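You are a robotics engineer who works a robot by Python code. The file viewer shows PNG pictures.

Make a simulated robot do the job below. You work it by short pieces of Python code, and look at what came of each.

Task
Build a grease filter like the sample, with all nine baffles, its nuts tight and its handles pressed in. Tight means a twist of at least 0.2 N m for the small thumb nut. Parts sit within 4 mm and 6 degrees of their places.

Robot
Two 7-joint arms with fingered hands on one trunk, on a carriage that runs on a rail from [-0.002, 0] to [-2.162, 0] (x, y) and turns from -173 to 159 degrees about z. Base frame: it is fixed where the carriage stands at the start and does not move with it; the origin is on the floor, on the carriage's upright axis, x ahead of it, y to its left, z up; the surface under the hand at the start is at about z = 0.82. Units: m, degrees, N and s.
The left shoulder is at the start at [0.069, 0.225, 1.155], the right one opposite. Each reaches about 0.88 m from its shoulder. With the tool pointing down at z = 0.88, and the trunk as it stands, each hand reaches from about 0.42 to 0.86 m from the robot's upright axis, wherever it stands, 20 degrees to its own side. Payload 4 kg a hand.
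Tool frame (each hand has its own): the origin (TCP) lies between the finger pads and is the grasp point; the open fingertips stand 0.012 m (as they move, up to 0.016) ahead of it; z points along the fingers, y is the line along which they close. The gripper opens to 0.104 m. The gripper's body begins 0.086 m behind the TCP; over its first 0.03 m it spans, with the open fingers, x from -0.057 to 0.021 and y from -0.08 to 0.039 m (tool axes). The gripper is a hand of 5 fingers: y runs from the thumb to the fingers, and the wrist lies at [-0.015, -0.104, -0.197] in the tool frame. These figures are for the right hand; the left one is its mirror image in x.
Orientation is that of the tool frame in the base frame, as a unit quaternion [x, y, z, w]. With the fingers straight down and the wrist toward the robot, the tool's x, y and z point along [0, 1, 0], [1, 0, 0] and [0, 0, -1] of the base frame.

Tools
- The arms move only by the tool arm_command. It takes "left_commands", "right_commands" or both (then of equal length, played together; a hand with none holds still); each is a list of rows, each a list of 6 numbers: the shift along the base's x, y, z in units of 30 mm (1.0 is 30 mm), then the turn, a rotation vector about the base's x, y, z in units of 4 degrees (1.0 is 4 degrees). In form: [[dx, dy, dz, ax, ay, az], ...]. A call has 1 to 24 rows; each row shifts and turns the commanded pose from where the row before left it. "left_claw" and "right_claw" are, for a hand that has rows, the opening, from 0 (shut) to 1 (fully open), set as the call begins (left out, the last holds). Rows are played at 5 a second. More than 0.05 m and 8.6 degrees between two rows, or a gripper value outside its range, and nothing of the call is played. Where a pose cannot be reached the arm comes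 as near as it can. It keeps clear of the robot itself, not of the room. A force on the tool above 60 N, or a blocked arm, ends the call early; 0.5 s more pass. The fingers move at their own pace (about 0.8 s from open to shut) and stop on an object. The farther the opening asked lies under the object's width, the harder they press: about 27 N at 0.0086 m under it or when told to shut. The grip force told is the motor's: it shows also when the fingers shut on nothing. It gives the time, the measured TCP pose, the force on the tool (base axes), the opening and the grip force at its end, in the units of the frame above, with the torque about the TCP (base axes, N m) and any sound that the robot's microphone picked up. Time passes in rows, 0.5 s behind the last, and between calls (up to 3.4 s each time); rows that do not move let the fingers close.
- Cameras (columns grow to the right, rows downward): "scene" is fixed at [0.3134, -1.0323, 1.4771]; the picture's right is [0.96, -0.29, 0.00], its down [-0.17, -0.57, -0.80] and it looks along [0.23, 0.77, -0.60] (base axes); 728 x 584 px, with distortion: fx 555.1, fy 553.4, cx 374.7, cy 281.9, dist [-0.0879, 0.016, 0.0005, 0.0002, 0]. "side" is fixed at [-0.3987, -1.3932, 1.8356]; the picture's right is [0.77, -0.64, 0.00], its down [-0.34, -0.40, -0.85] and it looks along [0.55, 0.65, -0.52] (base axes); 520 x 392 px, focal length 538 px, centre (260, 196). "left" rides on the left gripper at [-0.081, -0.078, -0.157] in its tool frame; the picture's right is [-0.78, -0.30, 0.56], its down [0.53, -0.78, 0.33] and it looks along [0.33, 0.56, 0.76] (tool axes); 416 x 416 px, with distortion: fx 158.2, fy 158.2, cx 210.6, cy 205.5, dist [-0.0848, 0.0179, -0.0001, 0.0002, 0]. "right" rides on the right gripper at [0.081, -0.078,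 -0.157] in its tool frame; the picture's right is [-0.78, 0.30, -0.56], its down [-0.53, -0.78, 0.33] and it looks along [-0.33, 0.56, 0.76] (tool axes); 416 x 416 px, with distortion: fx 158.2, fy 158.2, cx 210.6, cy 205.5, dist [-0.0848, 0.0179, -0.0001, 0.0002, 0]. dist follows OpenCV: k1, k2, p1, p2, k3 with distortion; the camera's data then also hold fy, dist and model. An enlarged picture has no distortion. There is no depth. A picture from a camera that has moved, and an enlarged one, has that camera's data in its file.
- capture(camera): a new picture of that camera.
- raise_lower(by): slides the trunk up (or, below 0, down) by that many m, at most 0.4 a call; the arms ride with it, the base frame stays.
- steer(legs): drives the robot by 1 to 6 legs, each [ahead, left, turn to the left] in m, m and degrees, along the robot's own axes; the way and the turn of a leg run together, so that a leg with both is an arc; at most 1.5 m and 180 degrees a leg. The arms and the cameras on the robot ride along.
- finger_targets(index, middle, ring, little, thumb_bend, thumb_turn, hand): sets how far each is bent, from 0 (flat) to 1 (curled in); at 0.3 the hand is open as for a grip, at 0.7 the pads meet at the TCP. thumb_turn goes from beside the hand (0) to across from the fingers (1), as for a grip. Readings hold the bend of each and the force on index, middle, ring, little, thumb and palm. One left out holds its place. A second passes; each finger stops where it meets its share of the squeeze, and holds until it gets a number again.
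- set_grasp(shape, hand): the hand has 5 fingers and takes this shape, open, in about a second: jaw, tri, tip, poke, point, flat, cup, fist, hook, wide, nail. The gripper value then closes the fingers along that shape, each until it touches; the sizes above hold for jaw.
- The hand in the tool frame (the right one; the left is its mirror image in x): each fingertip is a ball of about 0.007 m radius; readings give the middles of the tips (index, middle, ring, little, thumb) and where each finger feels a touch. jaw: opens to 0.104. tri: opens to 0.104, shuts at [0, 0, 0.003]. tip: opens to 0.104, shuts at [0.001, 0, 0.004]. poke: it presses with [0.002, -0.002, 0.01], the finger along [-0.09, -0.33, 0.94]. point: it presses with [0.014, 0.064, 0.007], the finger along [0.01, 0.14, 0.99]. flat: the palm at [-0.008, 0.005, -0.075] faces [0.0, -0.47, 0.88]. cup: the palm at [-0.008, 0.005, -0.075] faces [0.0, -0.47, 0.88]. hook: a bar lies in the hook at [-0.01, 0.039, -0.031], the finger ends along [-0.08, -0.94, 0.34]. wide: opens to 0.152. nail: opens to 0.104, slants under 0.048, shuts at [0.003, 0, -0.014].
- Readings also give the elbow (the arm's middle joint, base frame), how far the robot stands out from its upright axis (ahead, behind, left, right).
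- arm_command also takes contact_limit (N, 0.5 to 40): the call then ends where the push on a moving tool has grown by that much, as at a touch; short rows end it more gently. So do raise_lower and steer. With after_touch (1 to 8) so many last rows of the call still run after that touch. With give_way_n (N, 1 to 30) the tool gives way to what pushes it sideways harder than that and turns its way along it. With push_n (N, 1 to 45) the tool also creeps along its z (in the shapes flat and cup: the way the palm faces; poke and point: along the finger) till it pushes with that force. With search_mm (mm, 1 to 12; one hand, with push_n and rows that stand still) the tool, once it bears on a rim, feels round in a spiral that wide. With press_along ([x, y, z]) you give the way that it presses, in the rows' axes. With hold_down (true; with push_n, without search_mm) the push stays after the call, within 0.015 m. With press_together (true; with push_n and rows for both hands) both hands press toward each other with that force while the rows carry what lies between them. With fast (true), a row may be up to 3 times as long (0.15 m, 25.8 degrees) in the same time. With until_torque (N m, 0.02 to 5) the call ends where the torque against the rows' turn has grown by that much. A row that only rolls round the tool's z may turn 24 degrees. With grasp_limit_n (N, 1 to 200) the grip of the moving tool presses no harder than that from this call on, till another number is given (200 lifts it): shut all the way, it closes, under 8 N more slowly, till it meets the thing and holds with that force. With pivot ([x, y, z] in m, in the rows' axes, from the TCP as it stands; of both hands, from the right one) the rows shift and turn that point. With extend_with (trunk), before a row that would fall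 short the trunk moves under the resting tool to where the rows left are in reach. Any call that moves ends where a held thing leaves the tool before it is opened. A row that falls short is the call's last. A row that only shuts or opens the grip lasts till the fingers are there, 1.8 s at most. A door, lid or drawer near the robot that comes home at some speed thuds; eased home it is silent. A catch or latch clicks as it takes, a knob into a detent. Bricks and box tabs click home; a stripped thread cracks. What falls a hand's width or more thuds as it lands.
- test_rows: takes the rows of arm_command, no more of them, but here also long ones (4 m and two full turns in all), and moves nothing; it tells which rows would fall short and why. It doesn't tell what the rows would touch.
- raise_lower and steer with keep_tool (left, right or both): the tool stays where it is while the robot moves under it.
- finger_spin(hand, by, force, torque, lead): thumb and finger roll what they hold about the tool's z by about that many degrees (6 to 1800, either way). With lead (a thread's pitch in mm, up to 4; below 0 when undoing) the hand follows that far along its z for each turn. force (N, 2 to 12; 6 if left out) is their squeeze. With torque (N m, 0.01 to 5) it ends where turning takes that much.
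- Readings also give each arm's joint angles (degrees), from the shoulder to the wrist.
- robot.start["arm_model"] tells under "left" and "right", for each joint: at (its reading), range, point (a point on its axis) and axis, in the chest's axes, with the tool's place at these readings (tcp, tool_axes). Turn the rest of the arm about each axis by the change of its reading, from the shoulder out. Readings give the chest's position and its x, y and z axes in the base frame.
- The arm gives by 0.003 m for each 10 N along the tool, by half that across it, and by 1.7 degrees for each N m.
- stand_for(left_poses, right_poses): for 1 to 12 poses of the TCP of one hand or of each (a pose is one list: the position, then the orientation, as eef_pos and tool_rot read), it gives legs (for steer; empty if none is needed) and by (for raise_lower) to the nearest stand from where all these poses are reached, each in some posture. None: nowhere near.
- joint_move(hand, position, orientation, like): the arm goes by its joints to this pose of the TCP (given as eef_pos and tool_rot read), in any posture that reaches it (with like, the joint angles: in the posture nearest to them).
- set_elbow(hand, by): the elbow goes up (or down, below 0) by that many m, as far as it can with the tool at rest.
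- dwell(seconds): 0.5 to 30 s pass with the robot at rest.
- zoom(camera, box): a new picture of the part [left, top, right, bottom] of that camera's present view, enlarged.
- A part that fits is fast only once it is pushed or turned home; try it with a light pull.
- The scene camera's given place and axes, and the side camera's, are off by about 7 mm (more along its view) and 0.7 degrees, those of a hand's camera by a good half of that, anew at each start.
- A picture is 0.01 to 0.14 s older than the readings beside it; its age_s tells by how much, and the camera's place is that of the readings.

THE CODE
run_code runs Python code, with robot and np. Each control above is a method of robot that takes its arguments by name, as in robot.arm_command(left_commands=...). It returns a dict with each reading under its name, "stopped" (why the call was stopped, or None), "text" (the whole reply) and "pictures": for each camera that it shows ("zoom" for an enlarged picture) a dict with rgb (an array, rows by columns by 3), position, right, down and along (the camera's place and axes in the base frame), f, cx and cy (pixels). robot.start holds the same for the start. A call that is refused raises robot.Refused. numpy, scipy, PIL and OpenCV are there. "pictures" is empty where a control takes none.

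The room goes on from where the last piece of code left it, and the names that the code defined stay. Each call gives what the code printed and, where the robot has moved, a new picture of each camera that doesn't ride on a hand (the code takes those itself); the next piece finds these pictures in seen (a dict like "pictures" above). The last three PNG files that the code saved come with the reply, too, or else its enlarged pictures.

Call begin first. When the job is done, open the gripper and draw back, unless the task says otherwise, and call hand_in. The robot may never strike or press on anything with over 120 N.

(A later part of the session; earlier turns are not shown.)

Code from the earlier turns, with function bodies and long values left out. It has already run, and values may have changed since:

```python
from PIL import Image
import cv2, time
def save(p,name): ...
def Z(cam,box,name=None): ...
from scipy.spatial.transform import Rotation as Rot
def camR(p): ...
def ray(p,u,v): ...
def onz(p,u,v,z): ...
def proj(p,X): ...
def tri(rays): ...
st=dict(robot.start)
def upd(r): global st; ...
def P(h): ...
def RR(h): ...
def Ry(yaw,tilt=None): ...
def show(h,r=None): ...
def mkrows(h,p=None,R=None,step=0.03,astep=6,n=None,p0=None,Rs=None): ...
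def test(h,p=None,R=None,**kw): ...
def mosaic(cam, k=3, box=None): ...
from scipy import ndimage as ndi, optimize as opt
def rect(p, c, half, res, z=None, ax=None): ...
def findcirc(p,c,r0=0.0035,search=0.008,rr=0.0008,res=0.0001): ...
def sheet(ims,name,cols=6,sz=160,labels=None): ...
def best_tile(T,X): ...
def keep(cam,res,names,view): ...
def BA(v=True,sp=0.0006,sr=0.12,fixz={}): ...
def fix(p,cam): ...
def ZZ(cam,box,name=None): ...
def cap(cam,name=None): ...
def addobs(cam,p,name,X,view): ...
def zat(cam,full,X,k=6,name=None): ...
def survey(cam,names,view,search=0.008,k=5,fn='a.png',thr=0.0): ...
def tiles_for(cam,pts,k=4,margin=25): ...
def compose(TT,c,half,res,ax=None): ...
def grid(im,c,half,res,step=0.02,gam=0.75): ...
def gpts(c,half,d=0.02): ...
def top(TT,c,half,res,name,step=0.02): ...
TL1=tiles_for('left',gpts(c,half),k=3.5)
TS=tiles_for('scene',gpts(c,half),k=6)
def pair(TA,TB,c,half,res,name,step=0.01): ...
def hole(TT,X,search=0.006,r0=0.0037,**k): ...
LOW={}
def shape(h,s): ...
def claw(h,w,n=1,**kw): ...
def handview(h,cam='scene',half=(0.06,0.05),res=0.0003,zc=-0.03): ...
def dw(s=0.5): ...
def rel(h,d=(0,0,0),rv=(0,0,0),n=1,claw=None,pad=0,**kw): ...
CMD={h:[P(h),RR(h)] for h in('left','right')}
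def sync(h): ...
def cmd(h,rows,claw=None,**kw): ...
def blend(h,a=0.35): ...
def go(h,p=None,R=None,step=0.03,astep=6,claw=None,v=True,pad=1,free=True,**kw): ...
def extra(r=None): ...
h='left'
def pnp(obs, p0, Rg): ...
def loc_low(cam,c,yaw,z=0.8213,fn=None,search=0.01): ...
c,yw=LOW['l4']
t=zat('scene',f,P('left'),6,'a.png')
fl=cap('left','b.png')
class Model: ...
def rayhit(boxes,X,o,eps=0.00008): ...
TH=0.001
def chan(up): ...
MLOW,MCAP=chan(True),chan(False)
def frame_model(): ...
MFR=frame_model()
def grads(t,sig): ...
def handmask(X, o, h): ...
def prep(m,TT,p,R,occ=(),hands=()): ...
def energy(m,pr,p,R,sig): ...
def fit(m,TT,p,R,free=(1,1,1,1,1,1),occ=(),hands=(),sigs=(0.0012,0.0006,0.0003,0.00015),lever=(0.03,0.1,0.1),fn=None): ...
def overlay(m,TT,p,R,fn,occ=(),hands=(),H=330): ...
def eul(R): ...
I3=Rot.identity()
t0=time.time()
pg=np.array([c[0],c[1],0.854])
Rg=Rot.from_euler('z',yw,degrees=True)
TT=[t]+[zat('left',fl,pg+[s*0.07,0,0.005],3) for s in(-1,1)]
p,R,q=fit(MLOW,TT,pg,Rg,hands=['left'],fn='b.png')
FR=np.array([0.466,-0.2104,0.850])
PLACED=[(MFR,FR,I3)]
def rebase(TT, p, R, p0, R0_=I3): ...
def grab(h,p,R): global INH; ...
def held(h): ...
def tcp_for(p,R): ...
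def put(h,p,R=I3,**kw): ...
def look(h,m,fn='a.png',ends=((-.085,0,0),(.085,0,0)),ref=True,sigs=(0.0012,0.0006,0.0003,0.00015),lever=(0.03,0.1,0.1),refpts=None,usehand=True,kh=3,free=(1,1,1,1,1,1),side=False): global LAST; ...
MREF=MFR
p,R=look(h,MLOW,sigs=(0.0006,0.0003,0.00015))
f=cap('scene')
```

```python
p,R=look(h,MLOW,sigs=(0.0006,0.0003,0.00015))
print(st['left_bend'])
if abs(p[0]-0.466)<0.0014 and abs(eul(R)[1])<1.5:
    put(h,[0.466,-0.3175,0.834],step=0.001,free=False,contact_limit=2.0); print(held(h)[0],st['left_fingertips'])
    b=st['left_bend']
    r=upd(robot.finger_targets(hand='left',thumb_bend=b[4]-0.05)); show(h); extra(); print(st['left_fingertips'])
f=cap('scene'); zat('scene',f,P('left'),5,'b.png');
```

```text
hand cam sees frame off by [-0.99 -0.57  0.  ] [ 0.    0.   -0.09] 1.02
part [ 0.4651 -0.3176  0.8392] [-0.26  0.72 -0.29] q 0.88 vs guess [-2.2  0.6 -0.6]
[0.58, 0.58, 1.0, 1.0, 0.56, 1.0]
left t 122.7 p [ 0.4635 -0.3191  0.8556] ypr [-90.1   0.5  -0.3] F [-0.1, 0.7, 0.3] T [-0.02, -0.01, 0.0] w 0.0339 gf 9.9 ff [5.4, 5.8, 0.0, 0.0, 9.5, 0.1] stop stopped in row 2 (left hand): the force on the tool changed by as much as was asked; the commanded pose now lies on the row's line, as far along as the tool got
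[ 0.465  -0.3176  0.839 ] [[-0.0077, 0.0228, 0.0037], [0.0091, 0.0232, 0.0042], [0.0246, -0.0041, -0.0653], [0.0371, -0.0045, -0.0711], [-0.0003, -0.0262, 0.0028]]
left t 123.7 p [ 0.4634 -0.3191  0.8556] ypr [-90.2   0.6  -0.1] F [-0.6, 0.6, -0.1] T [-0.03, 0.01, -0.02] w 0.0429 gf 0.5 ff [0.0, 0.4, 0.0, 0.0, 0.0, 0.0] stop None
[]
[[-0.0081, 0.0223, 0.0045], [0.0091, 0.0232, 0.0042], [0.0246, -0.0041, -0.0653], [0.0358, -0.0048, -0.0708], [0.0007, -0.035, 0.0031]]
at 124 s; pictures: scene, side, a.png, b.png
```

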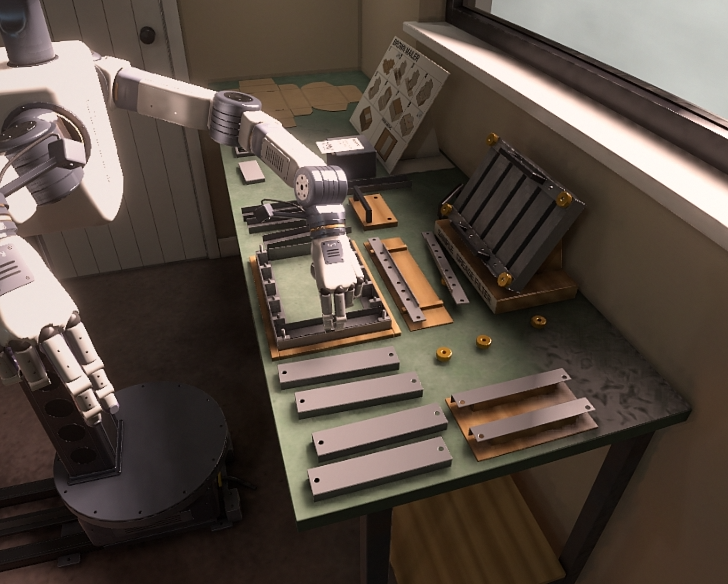

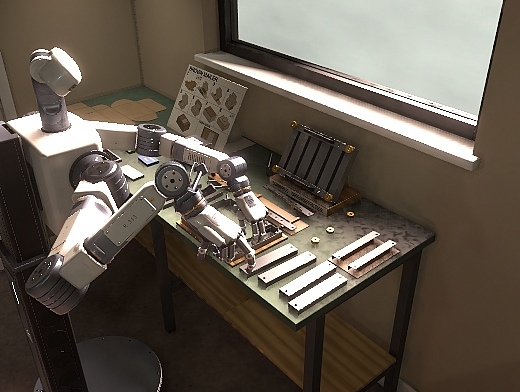

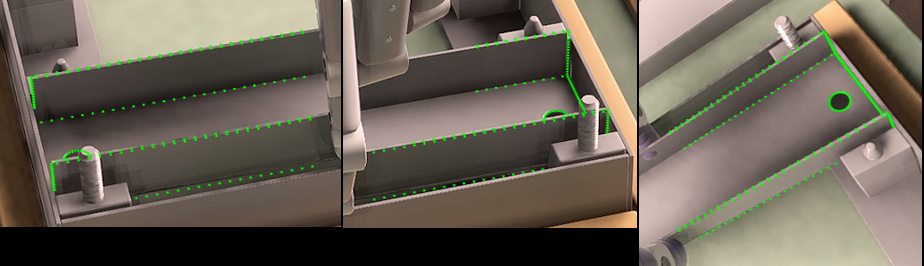

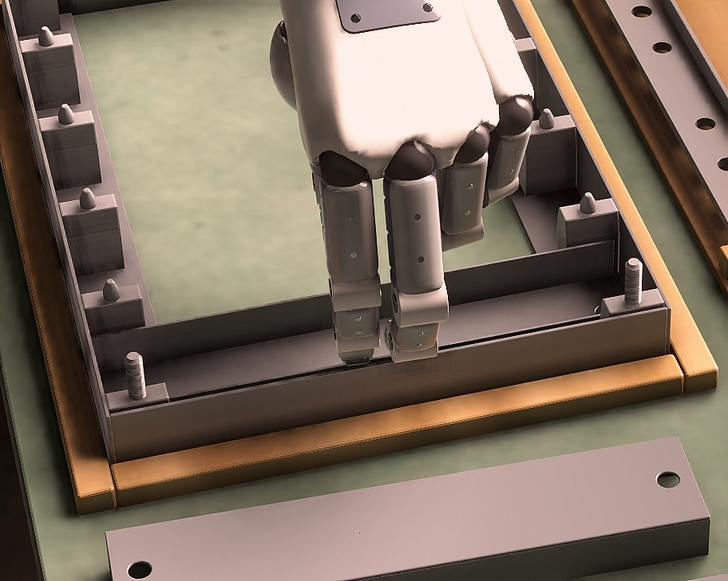

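```python
def check(m,p,R=I3,h=None,fn='b.png',ends=((-.085,0,0),(.085,0,0)),add=True,lever=(0.03,0.1,0.1),sigs=(0.0008,0.0004,0.0002),**kw):
    E=[R.apply(e)+p for e in ends]; TT=tiles_for('scene',E,k=6,margin=70)
    if h:
        TH_=tiles_for(h,E+[np.array([FR[0]+s*.088,np.clip(p[1]+d,-.3454,-.0754),.85]) for d in(-.054,.054) for s in(-1,1)],k=3,margin=45)
        pf,Rf,q=fit(MREF,TH_,FR,I3,free=(1,1,0,0,0,1),occ=[(m,p,R)]+PLACED[1:],hands=[h],lever=(.1,.1,.1),sigs=(0.0008,0.0004,0.0002)); TT+=rebase(TH_,pf,Rf,FR)
    p2,R2,q=fit(m,TT,p,R,hands=[h] if h else [],occ=PLACED,fn=fn,sigs=sigs,lever=lever,**kw)
    print('seated',p2,eul(R2),round(q,2))
    if add: PLACED.append((m,p2,R2))
    return p2,R2
go(h,CMD[h][0]+[0,0,0.02],step=0.005,free=False)
go(h,CMD[h][0]+[0,0,0.06],claw=0.05/0.104)
check(MLOW,np.array([0.466,-0.3184,0.822]),h=h)
def pick_low(n,shift=0.0,w=0.054,z=0.8375,dx=0.0):
    c,yw=LOW[n]
    go(h,[c[0],c[1]-0.06,0.94],Ry(-90),claw=w/0.104,v=False); dw()
    c,yw=loc_low(h,c,yw); print(c,yw); LOW[n]=(c,yw)
    Rg=Rot.from_euler('z',yw,degrees=True); t=c+Rg.apply([dx,shift,0])
    go(h,[t[0],t[1],0.88],Ry(-90+yw),v=False)
    go(h,[t[0],t[1],0.856],step=0.01)
    r=go(h,[t[0],t[1],z],step=0.003,contact_limit=3)
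    if r['stopped']: return False
    claw(h,0.0,4,grasp_limit_n=10); show(h); print(st['left_fingertips'])
    ft=np.array(st['left_fingertips']); mid=((ft[0,1]+ft[1,1])/2+ft[4,1])/2
    cc=c+Rg.apply([0,shift,0])+CMD[h][1].apply([0,mid+0.001,0]); grab(h,np.array([cc[0],cc[1],0.820]),Rg)
    go(h,[t[0],t[1],0.87],step=0.008,v=False); go(h,[t[0],t[1],0.935])
    return True
pick_low('l3',shift=0.003,w=0.052)
```

```text
left t 125.0 p [ 0.4631 -0.3185  0.875 ] ypr [-90.2   0.5  -0.1] F [-0.1, 0.3, 0.2] T [-0.01, 0.02, 0.0] w 0.0415 gf 0.0 ff [0.1, 0.0, 0.0, 0.0, 0.0, 0.0] stop None
left t 125.9 p [ 0.4621 -0.3208  0.9361] ypr [-90.2   0.6  -0.1] F [0.1, 0.3, -0.6] T [-0.01, -0.01, -0.01] w 0.0498 gf 0.1 ff [0.1, 0.1, 0.0, 0.1, 0.0, 0.0] stop None
seated [ 0.4645 -0.3191  0.8224] [1.52 0.15 0.15] 1.08
holes [0.3655 0.1276 0.8213] [0.5417 0.1287 0.8213] len 176.2 score 0.81 0.99
[0.4536 0.1281 0.8213] 0.3280432139556766
left t 131.9 p [0.453  0.1314 0.8562] ypr [-89.5   0.   -0. ] F [-0.2, 0.4, -0.5] T [0.01, 0.04, -0.03] w 0.0518 gf 0.1 ff [0.1, 0.0, 0.1, 0.0, 0.1, 0.0] stop None
left t 133.9 p [0.4535 0.1323 0.8428] ypr [-89.5  -0.   -0.1] F [-0.3, 0.8, 0.4] T [-0.04, 0.03, 0.01] w 0.0515 gf 0.2 ff [0.0, 0.7, 0.0, 0.0, 0.0, 0.0] stop stopped in row 7 (left hand): the force on the tool changed by as much as was asked; the commanded pose now lies on the row's line, as far along as the tool got
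at 134 s; pictures: scene, side, b.png
```

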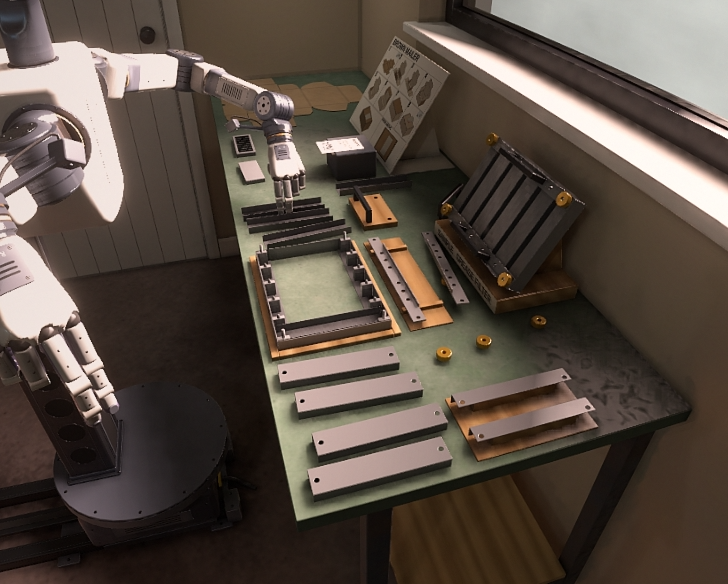

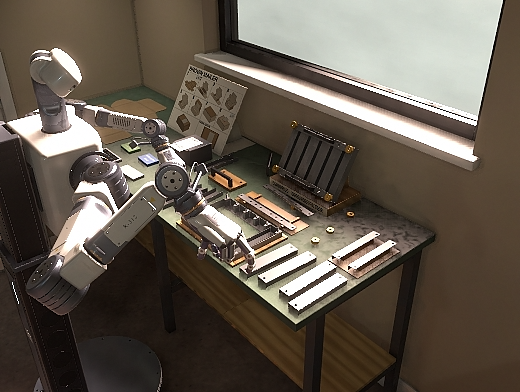

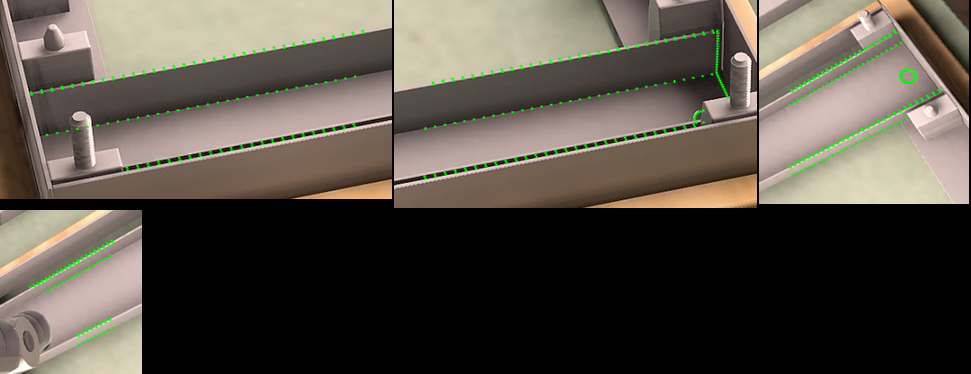

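```python
fl=cap('left'); zat('left',fl,P('left')+[0,-0.01,-0.005],3.5,'a.png')
f=cap('scene'); t=zat('scene',f,P('left'),6,'b.png')
for n in('l3','l2'):
    c,yw=LOW[n]; Rg=Rot.from_euler('z',yw,degrees=True)
    A=findcirc(zat('left',fl,c-[.088,0,0],4),c-[.088,0,0],r0=.0037,search=.006,rr=.0003); print(n,A[0],A[2])
    print(fit(MLOW,[t],np.array([c[0],c[1]+(0.002 if n=='l3' else 0),0.820]),Rg,free=(1,1,0,0,0,1),hands=['left'],occ=[(MLOW,np.r_[LOW[k][0][:2],.82],Rot.from_euler('z',LOW[k][1],degrees=True)) for k in('l1','l2') if k!=n])[0])
print(st['left_fingertips'])
```

```text
l3 [0.3664 0.1269 0.8213] 0.7747572575244037
[0.4548 0.1259 0.82  ]
l2 [0.3727 0.0687 0.8213] 0.7246763225088472
[0.4609 0.0686 0.82  ]
[[-0.0088, 0.0324, 0.0049], [0.009, 0.0336, 0.0043], [0.0249, -0.0076, -0.0548], [0.0363, -0.0081, -0.0623], [0.0008, -0.0337, 0.0027]]
at 134 s; pictures: a.png, b.png
```

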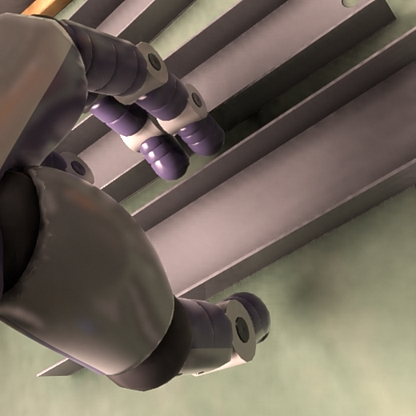

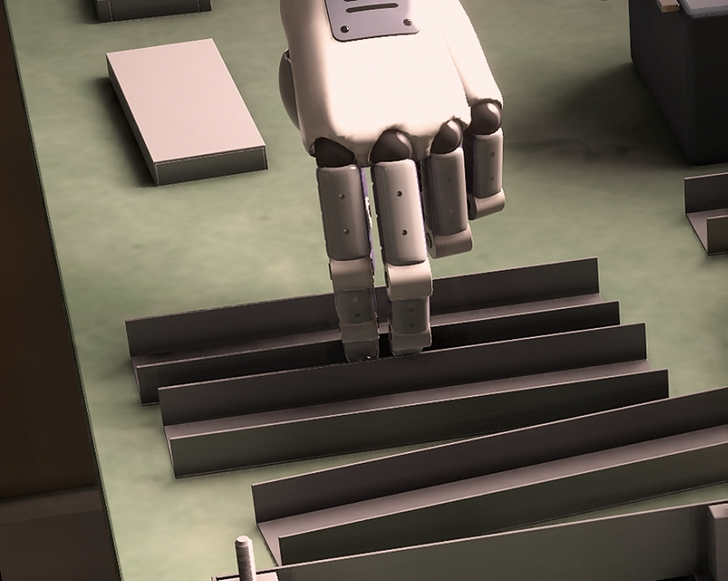

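```python
p0=CMD[h][0].copy()
go(h,p0+[0,0.0045,-0.001],step=0.002,free=False)
r=go(h,[p0[0],p0[1]+0.0045,0.8372],step=0.002,contact_limit=3,free=False)
def grip_low(c,yw,shift=None):
    Rg=Rot.from_euler('z',yw,degrees=True)
    claw(h,0.0,4,grasp_limit_n=10); show(h); print(st['left_fingertips'])
    ft=np.array(st['left_fingertips']); mid=((ft[0,1]+ft[1,1])/2+ft[4,1])/2
    t=CMD[h][0].copy(); e=Rg.apply([1,0,0]); cc=t+CMD[h][1].apply([0,mid+0.001,0])+e*((c-t)@e); grab(h,np.array([cc[0],cc[1],0.820]),Rg)
    go(h,[t[0],t[1],0.87],step=0.008,v=False); go(h,[t[0],t[1],0.935])
if not r['stopped']:
    grip_low(*LOW['l3'])
    put(h,[0.466,-0.2644,0.915],step=0.03)
    put(h,[0.466,-0.2644,0.868],step=0.01); dw()
    look(h,MLOW,sigs=(0.002,0.0012,0.0006,0.0003,0.00015))
```

```text
left t 134.9 p [0.4547 0.1367 0.8412] ypr [-89.5   0.   -0. ] F [-1.3, -1.0, 0.2] T [0.0, -0.01, 0.04] w 0.0527 gf 0.1 ff [0.3, 0.2, 0.0, 0.0, 0.0, 0.0] stop None
left t 136.5 p [0.4535 0.1363 0.8373] ypr [-89.5  -0.1  -0.2] F [0.3, 0.7, 1.7] T [-0.07, -0.04, 0.04] w 0.0518 gf 0.1 ff [0.1, 2.0, 0.1, 0.0, 0.0, 0.1] stop stopped in row 3 (left hand): the force on the tool changed by as much as was asked; the commanded pose now lies on the row's line, as far along as the tool got
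at 136 s; pictures: scene, side
```

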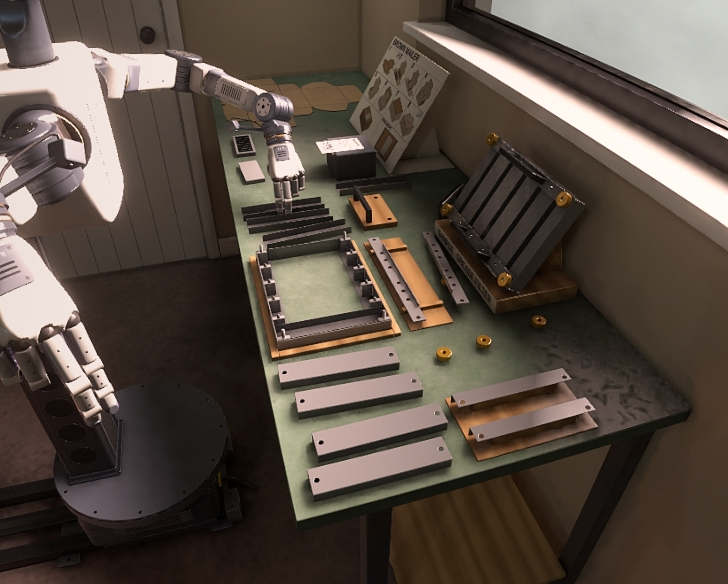

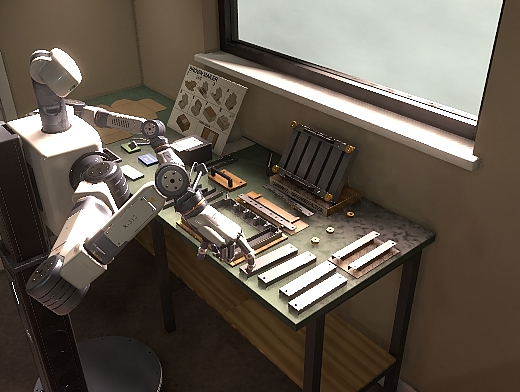

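```python
grip_low(*LOW['l3'])
put(h,[0.466,-0.2644,0.915],step=0.03)
put(h,[0.466,-0.2644,0.868],step=0.01); dw()
look(h,MLOW,sigs=(0.002,0.0012,0.0006,0.0003,0.00015))
```

```text
left t 138.3 p [0.4535 0.1362 0.8371] ypr [-89.7   0.1  -0. ] F [0.4, -0.7, 0.0] T [-0.02, 0.03, 0.0] w 0.0336 gf 10.2 ff [4.9, 4.6, 0.0, 0.0, 9.3, 0.0] stop None
[[-0.0079, 0.0234, 0.0039], [0.0084, 0.0242, 0.0041], [0.0254, -0.0071, -0.0627], [0.0367, -0.008, -0.0679], [0.0006, -0.0262, 0.0028]]
left t 140.7 p [0.4544 0.1361 0.9375] ypr [-89.7   0.1  -0. ] F [-0.1, 0.1, -1.3] T [0.03, 0.0, -0.05] w 0.0334 gf 9.9 ff [4.7, 4.3, 0.0, 0.1, 8.9, 0.1] stop None
left t 144.2 p [ 0.4657 -0.2645  0.9315] ypr [-89.7   0.1  -0. ] F [-0.5, 0.2, -1.1] T [0.01, 0.02, -0.02] w 0.0334 gf 10.2 ff [4.9, 4.1, 0.0, 0.0, 9.0, 0.0] stop None
left t 145.8 p [ 0.4664 -0.2655  0.8855] ypr [-90.1  -0.3  -0.1] F [-1.2, -0.2, -1.3] T [0.02, -0.01, 0.05] w 0.0334 gf 10.0 ff [4.8, 4.1, 0.0, 0.0, 8.9, 0.0] stop None
hand cam sees frame off by [-0.63  0.01  0.  ] [0.   0.   0.03] 1.15
part [ 0.4676 -0.264   0.8672] [-0.01  1.36 -1.03] q 0.9 vs guess [ 1.4  0.7 -0.9]
at 146 s; pictures: scene, side, a.png
```

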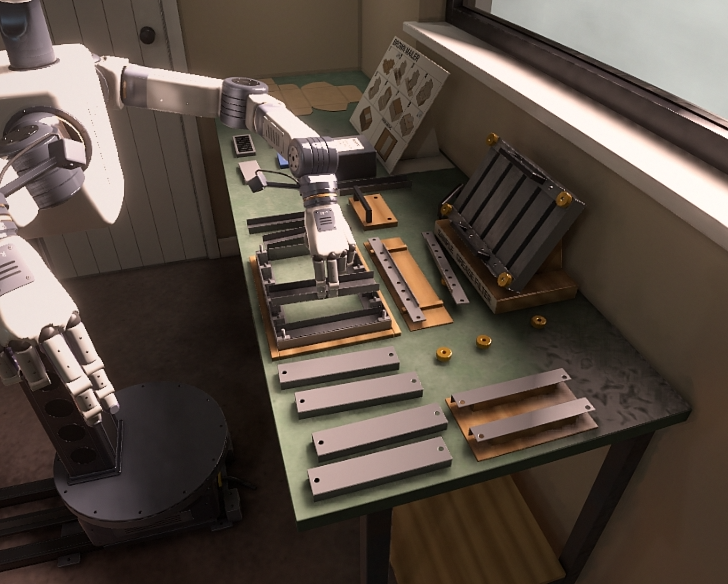

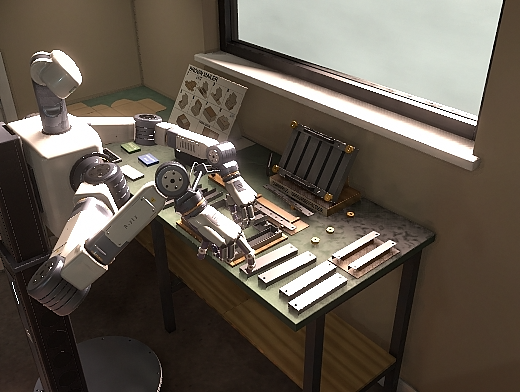

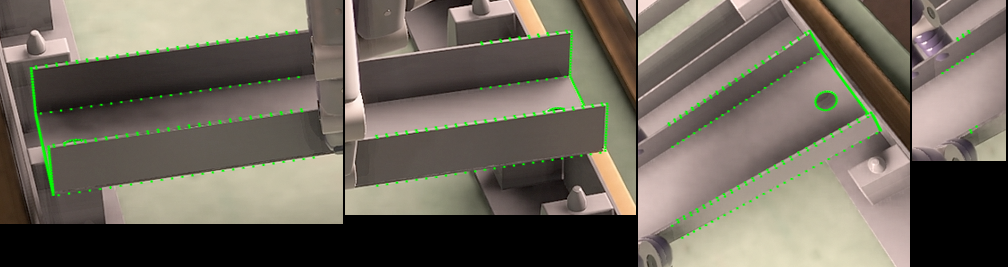

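```python
FINE=(0.0008,0.0004,0.0002)
def align(h,m,tgt,Rt=I3,tol=0.0007,it=4,atol=0.5,**kw):
    for i in range(it):
        put(h,tgt,Rt,step=0.006,free=False,v=False); dw()
        p,R=look(h,m,sigs=FINE,**kw); e=p-tgt; a=np.degrees((R*Rt.inv()).as_rotvec())
        if np.abs(e[:2]).max()<tol and abs(a[2])<atol and np.abs(a[:2]).max()<1.2: return True
    return False
def insert_low(y,side='thumb'):
    ok=align(h,MLOW,np.array([0.466,y,0.854])); print('aligned',ok)
    if not ok: return
    p,R=held(h); 
    go(h,CMD[h][0]+[0,0,0.8215-p[2]],step=0.002,free=False,contact_limit=2.5)
    p,R=look(h,MLOW,sigs=FINE)
    if p[2]>0.844 or abs(eul(R)[1])>1.8: print('NOT IN'); return
    b=st['left_bend']
    if side=='thumb': r=upd(robot.finger_targets(hand='left',thumb_bend=b[4]-0.04))
    else: r=upd(robot.finger_targets(hand='left',index=b[0]-0.05,middle=b[1]-0.05))
    show(h); extra()
    go(h,CMD[h][0]+[0,-0.001 if side=='thumb' else 0.001,0.025],step=0.005,free=False,v=False)
    go(h,CMD[h][0]+[0,0,0.06],claw=0.054/0.104)
    check(MLOW,np.array([0.466,y,0.822]),h=h)
    return True
insert_low(-0.2642)
```

```text
hand cam sees frame off by [-1.   0.3  0. ] [ 0.    0.   -0.03] 1.14
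part [ 0.4647 -0.2642  0.8538] [-0.37  1.51  0.86] q 1.01 vs guess [-1.3  0.  -0.2]
hand cam sees frame off by [-0.14  0.76  0.  ] [ 0.    0.   -0.04] 1.07
part [ 0.4656 -0.2643  0.8537] [ 0.1  -0.14 -0.09] q 0.91 vs guess [-0.4 -0.1 -0.3]
aligned True
left t 152.7 p [ 0.4649 -0.2634  0.8449] ypr [-89.8  -3.2   0. ] F [-0.7, -0.5, -1.5] T [0.04, 0.02, 0.03] w 0.0349 gf 9.9 ff [4.5, 4.3, 0.0, 0.1, 9.0, 0.0] stop stopped in row 17 (left hand): the force on the tool changed by as much as was asked; the commanded pose now lies on the row's line, as far along as the tool got
hand cam sees frame off by [-0.72 -0.6   0.  ] [ 0.    0.   -0.06] 1.12
part [ 0.4649 -0.264   0.8272] [ 0.46 -0.65 -0.17] q 0.99 vs guess [-0.7 -1.6  0.9]
left t 153.8 p [ 0.4651 -0.2644  0.8451] ypr [-89.9  -3.2   0. ] F [0.2, -0.2, 1.8] T [-0.05, 0.0, 0.01] w 0.042 gf 1.0 ff [0.5, 1.8, 0.1, 0.0, 0.0, 0.0] stop None
[]
left t 156.4 p [ 0.4639 -0.2655  0.9302] ypr [-89.8  -3.1   0.2] F [-1.0, 0.0, -0.3] T [-0.04, -0.03, 0.0] w 0.0535 gf 0.0 ff [0.1, 0.1, 0.0, 0.0, 0.0, 0.0] stop None
seated [ 0.4665 -0.2632  0.822 ] [0.52 0.02 0.01] 0.97
at 156 s; pictures: scene, side, a.png, b.png
```

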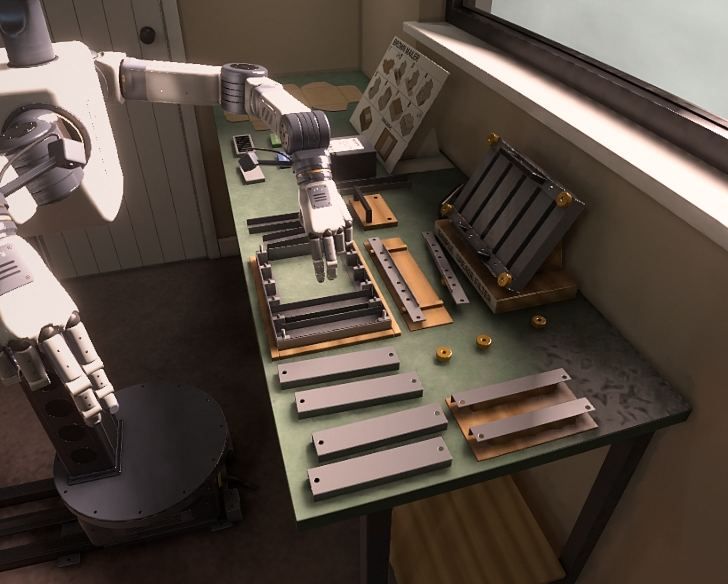

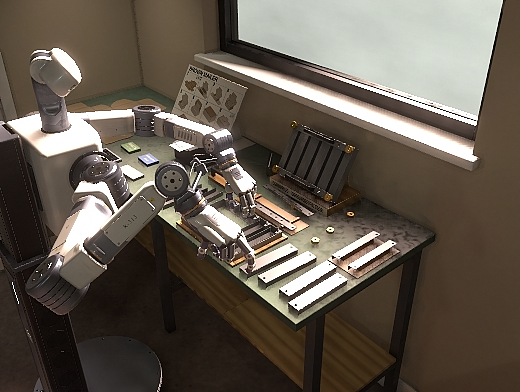

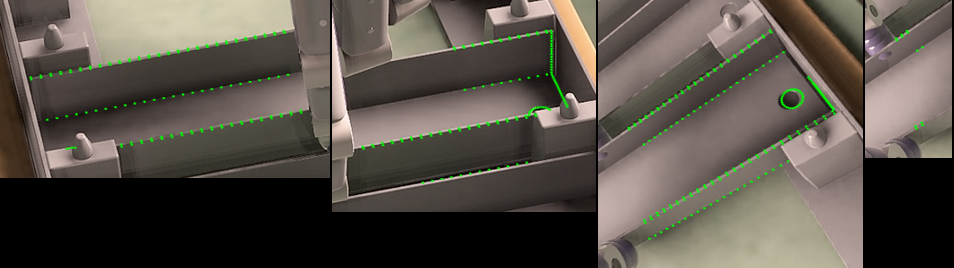

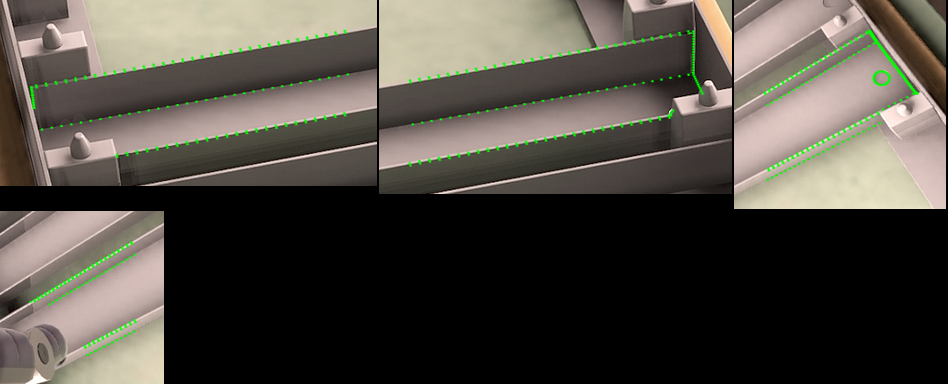

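```python
def pick_low(n,shift=0.0,w=0.054,z=0.8372):
    c,yw=LOW[n]
    go(h,[c[0],c[1]-0.06,0.94],Ry(-90),claw=w/0.104,v=False); dw()
    c,yw=loc_low(h,c,yw); print(c,yw); LOW[n]=(c,yw)
    Rg=Rot.from_euler('z',yw,degrees=True); t=c+Rg.apply([0,shift,0])
    go(h,[t[0],t[1],0.88],Ry(-90+yw),v=False)
    go(h,[t[0],t[1],0.856],step=0.01)
    r=go(h,[t[0],t[1],z],step=0.003,contact_limit=3)
    if r['stopped'] and P(h)[2]>z+0.001: return False
    grip_low(c,yw); return True
def do_low(n,y,side='thumb',**kw):
    if not pick_low(n,**kw): return
    put(h,[0.466,y,0.915],step=0.03,v=False)
    put(h,[0.466,y,0.868],step=0.01); dw()
    look(h,MLOW,sigs=(0.002,0.0012,0.0006,0.0003))
    return insert_low(y,side)
do_low('l2',-0.2102,shift=0.001)
```

```text
holes [0.3719 0.0678 0.8213] [0.5475 0.0676 0.8213] len 175.6 score 0.76 0.96
[0.4597 0.0677 0.8213] -0.06384269550291427
left t 161.5 p [0.4595 0.0688 0.8564] ypr [-90.   0.  -0.] F [0.3, 0.3, 0.1] T [-0.03, -0.02, 0.02] w 0.0535 gf 0.0 ff [0.0, 0.1, 0.0, 0.0, 0.0, 0.0] stop None
left t 163.7 p [0.459  0.0686 0.8365] ypr [-90.   0.  -0.] F [0.4, -0.4, 1.1] T [0.01, -0.01, -0.02] w 0.0535 gf 0.1 ff [0.0, 0.5, 0.0, 0.0, 0.1, 0.0] stop stopped in row 7 (left hand): the force on the tool changed by as much as was asked; the commanded pose now lies on the row's line, as far along as the tool got
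left t 165.8 p [0.4591 0.0684 0.8361] ypr [-90.   0.  -0.] F [-0.3, -0.4, 0.4] T [-0.04, 0.0, -0.03] w 0.0347 gf 9.9 ff [4.2, 4.9, 0.0, 0.0, 8.9, 0.0] stop None
[[-0.0089, 0.0239, 0.0039], [0.0078, 0.0239, 0.004], [0.0253, -0.0065, -0.0638], [0.0367, -0.0067, -0.0685], [0.0004, -0.0269, 0.003]]
left t 168.5 p [0.4605 0.068  0.9359] ypr [-90.   0.  -0.] F [1.7, -0.4, -1.1] T [-0.02, 0.04, -0.01] w 0.0345 gf 9.7 ff [4.1, 4.8, 0.0, 0.0, 8.9, 0.1] stop None
left t 172.7 p [ 0.4661 -0.2096  0.8835] ypr [-90.   0.  -0.] F [-0.1, -0.3, -1.1] T [-0.02, 0.01, -0.02] w 0.0345 gf 10.0 ff [4.2, 4.8, 0.1, 0.0, 9.0, 0.0] stop None
hand cam sees frame off by [-0.22  1.52  0.  ] [0.   0.   0.03] 1.1
part [ 0.4673 -0.2089  0.8662] [0.54 0.12 0.52] q 1.01 vs guess [ 1.   0.9 -1.5]
hand cam sees frame off by [-0.57 -0.02  0.  ] [0.   0.   0.02] 1.07
part [ 0.466  -0.2099  0.8544] [-0.2   0.24  0.06] q 0.95 vs guess [-0.   0.3  0.4]
aligned True
left t 178.2 p [ 0.4637 -0.2115  0.8471] ypr [-90.5   0.1  -0.3] F [0.4, 0.7, -0.8] T [-0.02, -0.05, 0.04] w 0.0323 gf 9.8 ff [4.8, 5.1, 0.0, 0.0, 9.1, 0.1] stop stopped in row 16 (left hand): the force on the tool changed by as much as was asked; the commanded pose now lies on the row's line, as far along as the tool got
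hand cam sees frame off by [0.56 0.85 0.  ] [ 0.    0.   -0.01] 1.09
part [ 0.4655 -0.2105  0.829 ] [-0.12  0.2  -0.62] q 1.0 vs guess [ 0.2 -0.6 -0.5]
left t 179.3 p [ 0.4635 -0.2113  0.8471] ypr [-90.5   0.1  -0.5] F [0.0, -0.1, 1.6] T [-0.01, 0.02, 0.01] w 0.0419 gf 0.4 ff [0.3, 1.1, 0.0, 0.1, 0.0, 0.0] stop None
[]
left t 182.0 p [ 0.4642 -0.2126  0.9326] ypr [-90.5   0.1  -0.3] F [-0.6, -0.1, -0.6] T [-0.05, -0.01, 0.0] w 0.0537 gf 0.0 ff [0.1, 0.0, 0.0, 0.0, 0.1, 0.0] stop None
seated [ 0.4661 -0.2094  0.8218] [ 0.46 -0.05 -0.05] 1.01
at 182 s; pictures: scene, side, a.png, b.png
```

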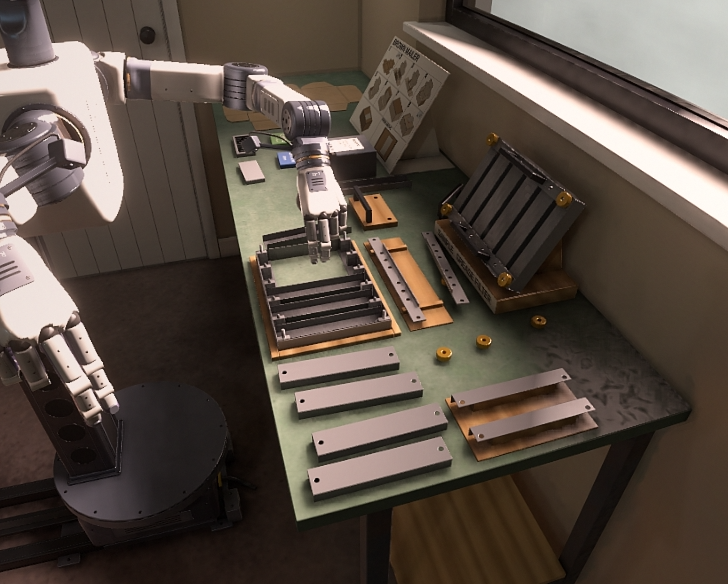

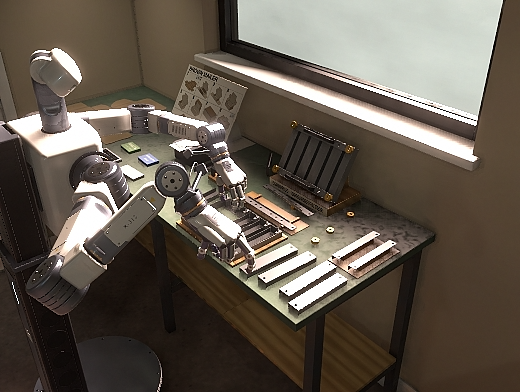

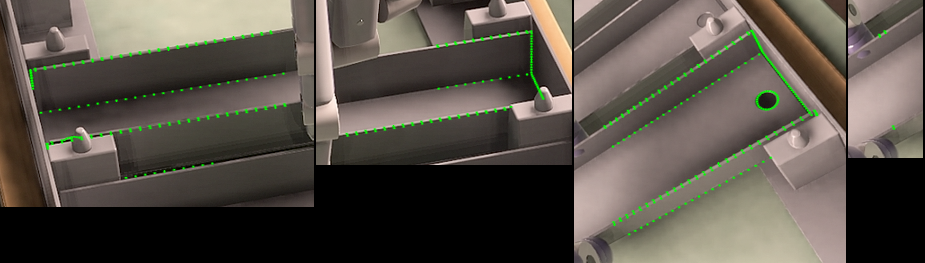

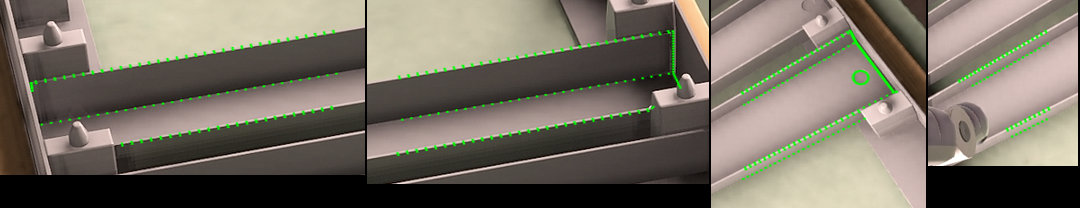

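```python
do_low('l1',-0.1562,shift=0.001)
test('left',[0.70,0.189,0.837],Ry(-90))
```

```text
holes [ 0.3995 -0.0096  0.8213] [0.5751 0.0106 0.8213] len 176.8 score 0.77 1.09
[0.4873 0.0005 0.8213] 6.581011766797203
left t 186.5 p [0.4884 0.0008 0.8565] ypr [-83.3  -0.2   0. ] F [0.6, -0.7, 0.6] T [-0.03, 0.04, -0.03] w 0.0537 gf 0.1 ff [0.0, 0.0, 0.1, 0.0, 0.0, 0.0] stop None
left t 188.2 p [0.4879 0.0015 0.8366] ypr [-83.3  -0.2   0. ] F [0.2, -0.3, 0.8] T [-0.03, -0.04, -0.02] w 0.0537 gf 0.1 ff [0.0, 0.0, 0.1, 0.0, 0.0, 0.0] stop None
left t 190.3 p [0.488  0.0014 0.8368] ypr [-83.3  -0.2   0. ] F [-0.3, -0.2, -0.1] T [-0.02, -0.02, -0.01] w 0.034 gf 9.9 ff [5.5, 4.9, 0.0, 0.1, 10.1, 0.1] stop None
[[-0.008, 0.0241, 0.0037], [0.009, 0.0241, 0.0039], [0.0255, -0.0062, -0.0633], [0.0365, -0.007, -0.0694], [0.0008, -0.0258, 0.0027]]
left t 193.6 p [0.4877 0.001  0.9365] ypr [-83.3  -0.2   0. ] F [-0.1, -0.2, -1.3] T [-0.02, 0.05, 0.0] w 0.0337 gf 9.7 ff [5.3, 4.6, 0.0, 0.0, 10.0, 0.0] stop None
left t 197.0 p [ 0.4665 -0.1553  0.8855] ypr [-90.   -0.3  -0. ] F [-0.2, 0.0, -1.4] T [0.03, 0.0, -0.01] w 0.0339 gf 10.2 ff [4.6, 5.1, 0.0, 0.0, 9.7, 0.0] stop None
hand cam sees frame off by [-0.4   0.12  0.  ] [ 0.   0.  -0.1] 1.16
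part [ 0.4668 -0.1546  0.8682] [1.13 0.64 0.71] q 1.01 vs guess [0.7 1.3 0. ]
hand cam sees frame off by [-1.07  0.11  0.  ] [ 0.    0.   -0.06] 1.14
part [ 0.4652 -0.1555  0.8529] [0.21 0.51 0.34] q 1.02 vs guess [-0.8  0.7 -1.1]
hand cam sees frame off by [-0.35  1.39  0.  ] [ 0.    0.   -0.08] 1.16
part [ 0.4657 -0.1565  0.8544] [-1.04 -0.23 -0.97] q 0.95 vs guess [-0.3 -0.3  0.4]
hand cam sees frame off by [-1.31 -0.36  0.  ] [ 0.    0.   -0.04] 1.13
part [ 0.4669 -0.1563  0.8538] [-0.53 -0.34  0.05] q 0.95 vs guess [ 0.9 -0.1 -0.2]
hand cam sees frame off by [-1.04  0.87  0.  ] [ 0.    0.   -0.04] 1.13
part [ 0.4654 -0.1555  0.854 ] [0.62 0.18 1.05] q 0.97 vs guess [-0.6  0.7  0. ]
aligned False
every row is in reach
left fingertips at the last pose, as now bent (base frame): [[0.689, 0.164, 0.833], [0.707, 0.165, 0.833], [0.723, 0.192, 0.903], [0.735, 0.193, 0.908], [0.697, 0.215, 0.834]]
at 203 s; pictures: scene, side, a.png
```

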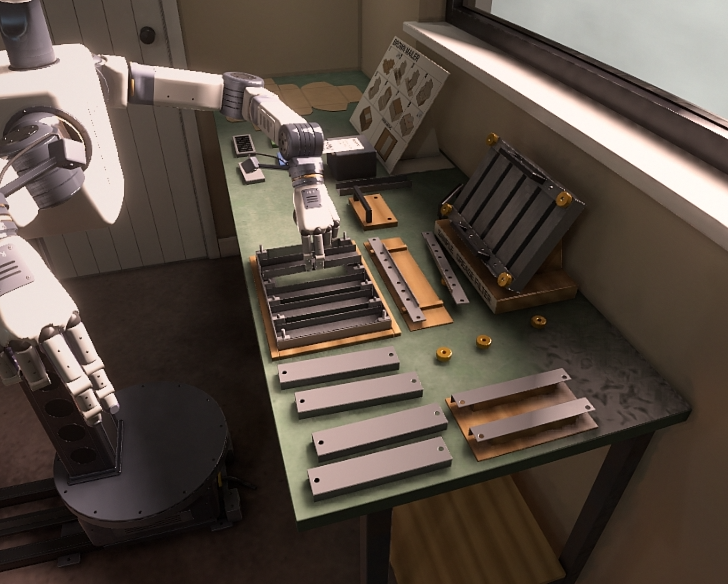

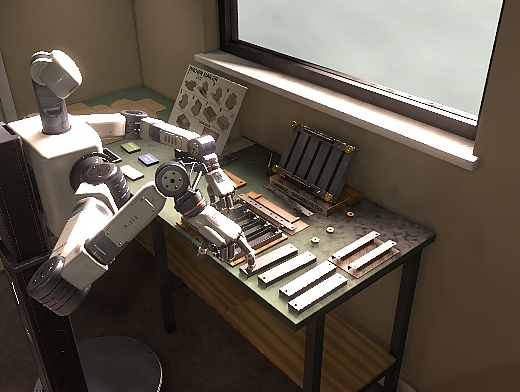

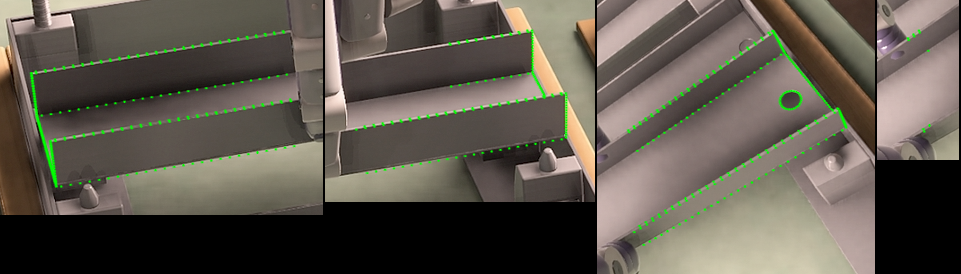

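```python
fit0=fit
rng=np.random.default_rng(0)
def fit(m,TT,p,R,free=(1,1,1,1,1,1),occ=(),hands=(),sigs=(0.0012,0.0006,0.0003,0.00015),lever=(0.03,0.1,0.1),fn=None,ms=8):
    p,R,q=fit0(m,TT,p,R,free,occ,hands,sigs,lever)
    if sum(free)>3 and ms:
        pr=prep(m,TT,p,R,occ,hands); fr=np.array(free); S=np.r_[[1e-3]*3,1e-3/np.array(lever)]*fr; N=sum(len(a[1]) for a in pr)
        def mk(y): x=y*S; return p+x[:3],R*Rot.from_rotvec(x[3:])
        by=np.zeros(6); bE=-energy(m,pr,p,R,0.0002)
        for i in range(ms):
            y=by+rng.normal(0,0.8,6)*[.6,1,1,.7,1.2,1.2]
            for sig in(0.0004,0.0002):
                o=opt.minimize(lambda y:-energy(m,pr,*mk(y),sig)+0.05*y@y,y,method='Nelder-Mead',options=dict(xatol=0.04,fatol=0.05,initial_simplex=y+np.r_[np.zeros((1,6)),np.eye(6)*sig*1500])); y=o.x
            if o.fun<bE: bE,by=o.fun,y
        p,R=mk(by); q=-bE/N
    if fn: overlay(m,TT,p,R,fn,occ,hands)
    return p,R,q
def align(h,m,tgt,Rt=I3,tol=0.0007,it=5,atol=0.5,gain=0.7,**kw):
    for i in range(it):
        if i==0: put(h,tgt,Rt,step=0.006,free=False,v=False)
        else: put(h,p+gain*(tgt-p),Rot.from_rotvec(gain*(Rt*R.inv()).as_rotvec())*R,free=False,v=False)
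        dw(); p,R=look(h,m,sigs=FINE,**kw); e=p-tgt; a=np.degrees((R*Rt.inv()).as_rotvec())
        if np.abs(e[:2]).max()<tol and abs(a[2])<atol and np.abs(a[:2]).max()<1.2: return True
    return False
t0=time.time(); look(h,MLOW,sigs=FINE); print(time.time()-t0)
insert_low(-0.1562)
```

```text
hand cam sees frame off by [-1.05  0.85  0.  ] [ 0.    0.   -0.04] 1.13
part [ 0.4654 -0.1554  0.8541] [0.31 0.18 1.11] q 0.97 vs guess [-0.   0.   0.1]
11.358545541763306
hand cam sees frame off by [-1.69  1.07  0.  ] [ 0.    0.   -0.01] 1.02
part [ 0.4665 -0.1567  0.8543] [-0.34 -0.25  0.08] q 0.94 vs guess [ 0.5 -0.5  0.3]
aligned True
left t 207.1 p [ 0.4663 -0.1577  0.8462] ypr [-91.   -0.8  -0.2] F [-0.5, -0.8, -0.8] T [-0.02, 0.02, 0.0] w 0.0349 gf 10.3 ff [4.9, 6.1, 0.0, 0.0, 10.4, 0.1] stop stopped in row 15 (left hand): the force on the tool changed by as much as was asked; the commanded pose now lies on the row's line, as far along as the tool got
hand cam sees frame off by [0.17 0.92 0.  ] [0.   0.   0.06] 1.11
part [ 0.4674 -0.157   0.8289] [-0.18 -1.38 -0.03] q 1.02 vs guess [ 0.8 -1.   0.2]
left t 208.0 p [ 0.4664 -0.158   0.8464] ypr [-91.   -0.8  -0.2] F [-0.2, -0.4, 0.2] T [0.01, 0.03, -0.01] w 0.0419 gf 0.0 ff [0.1, 0.0, 0.0, 0.0, 0.1, 0.0] stop None
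[]
left t 211.0 p [ 0.4649 -0.1585  0.93  ] ypr [-91.1  -0.8  -0.2] F [0.1, 0.0, -0.4] T [0.04, 0.0, 0.01] w 0.0539 gf 0.1 ff [0.1, 0.0, 0.0, 0.1, 0.1, 0.0] stop None
seated [ 0.4675 -0.1561  0.8222] [ 0.34 -0.3  -0.31] 0.97
at 211 s; pictures: scene, side, a.png, b.png
```

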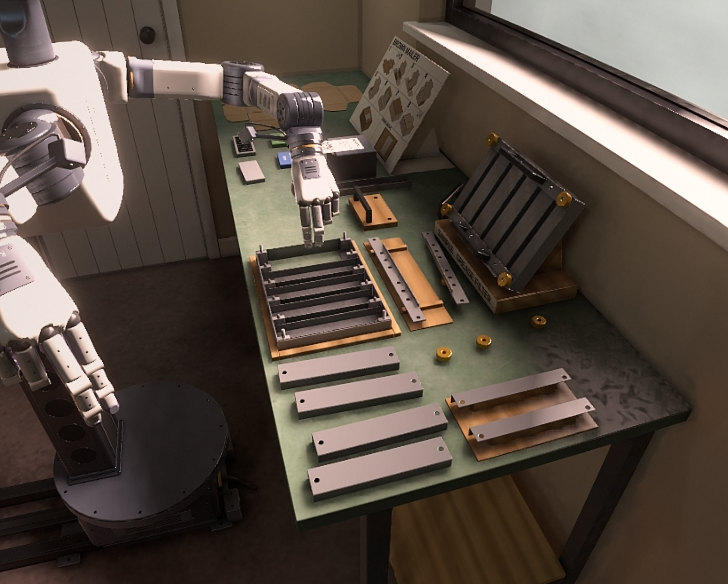

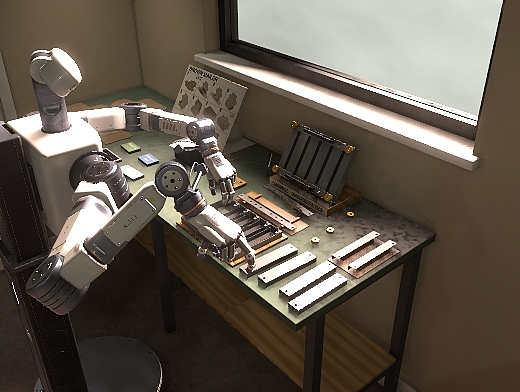

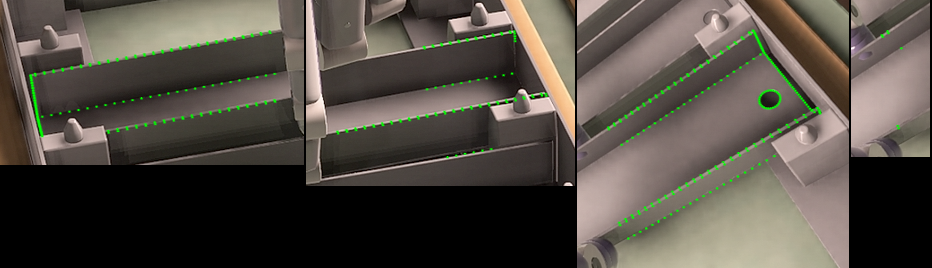

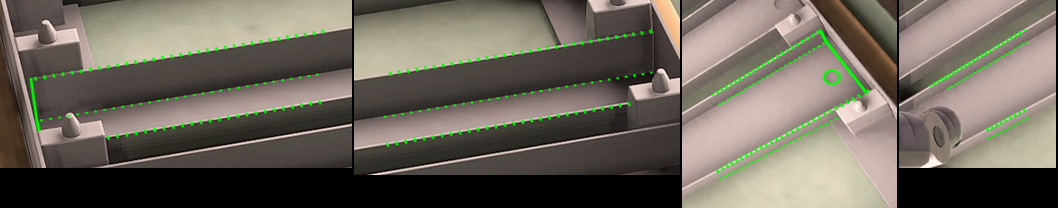

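```python
go(h,[0.6,0.05,1.0],Ry(-90),claw=0.052/0.104)
go(h,[0.70,0.13,0.99],Ry(-90)); dw()
print(loc_low(h,*LOW['l5']))
ax=np.array([[1,0,0],[0,0,1.]]); c=[0.68,0.252,0.875]; half=(0.11,0.06)
A=tiles_for('left',[np.array([x,0.252,z]) for x in(.6,.65,.7,.75) for z in(.83,.9)],k=3); B=tiles_for('scene',[np.array([x,0.252,z]) for x in(.6,.65,.7,.75) for z in(.83,.9)],k=5)
Image.fromarray(np.vstack([grid(compose(T_,c,half,0.0003,ax),[c[0],c[2]],half,0.0003,0.02,0.5) for T_ in(A,B)])).save('a.png')
cap('left','b.png'); print(st['left_elbow'],st['left_joint angles'])
```

```text
left t 213.5 p [0.6014 0.049  1.0004] ypr [-90.1  -0.2   0.1] F [0.2, 1.7, -0.4] T [0.01, 0.01, -0.01] w 0.0526 gf 0.1 ff [0.0, 0.0, 0.0, 0.0, 0.0, 0.1] stop None
left t 215.2 p [0.6998 0.1316 0.9911] ypr [-90.    0.1   0.1] F [0.3, 0.6, -0.4] T [-0.01, 0.01, 0.0] w 0.0526 gf 0.0 ff [0.1, 0.0, 0.0, 0.1, 0.0, 0.0] stop None
holes [0.6115 0.1889 0.8213] [0.7877 0.1901 0.8213] len 176.2 score 0.73 0.85
(array([0.6996, 0.1895, 0.8213]), np.float64(0.3739791639346904))
[0.4039, 0.2863, 1.152] [88.1, 14.1, -68.8, 29.1, 106.6, -88.9, -74.3]
at 216 s; pictures: scene, side, a.png, b.png
```

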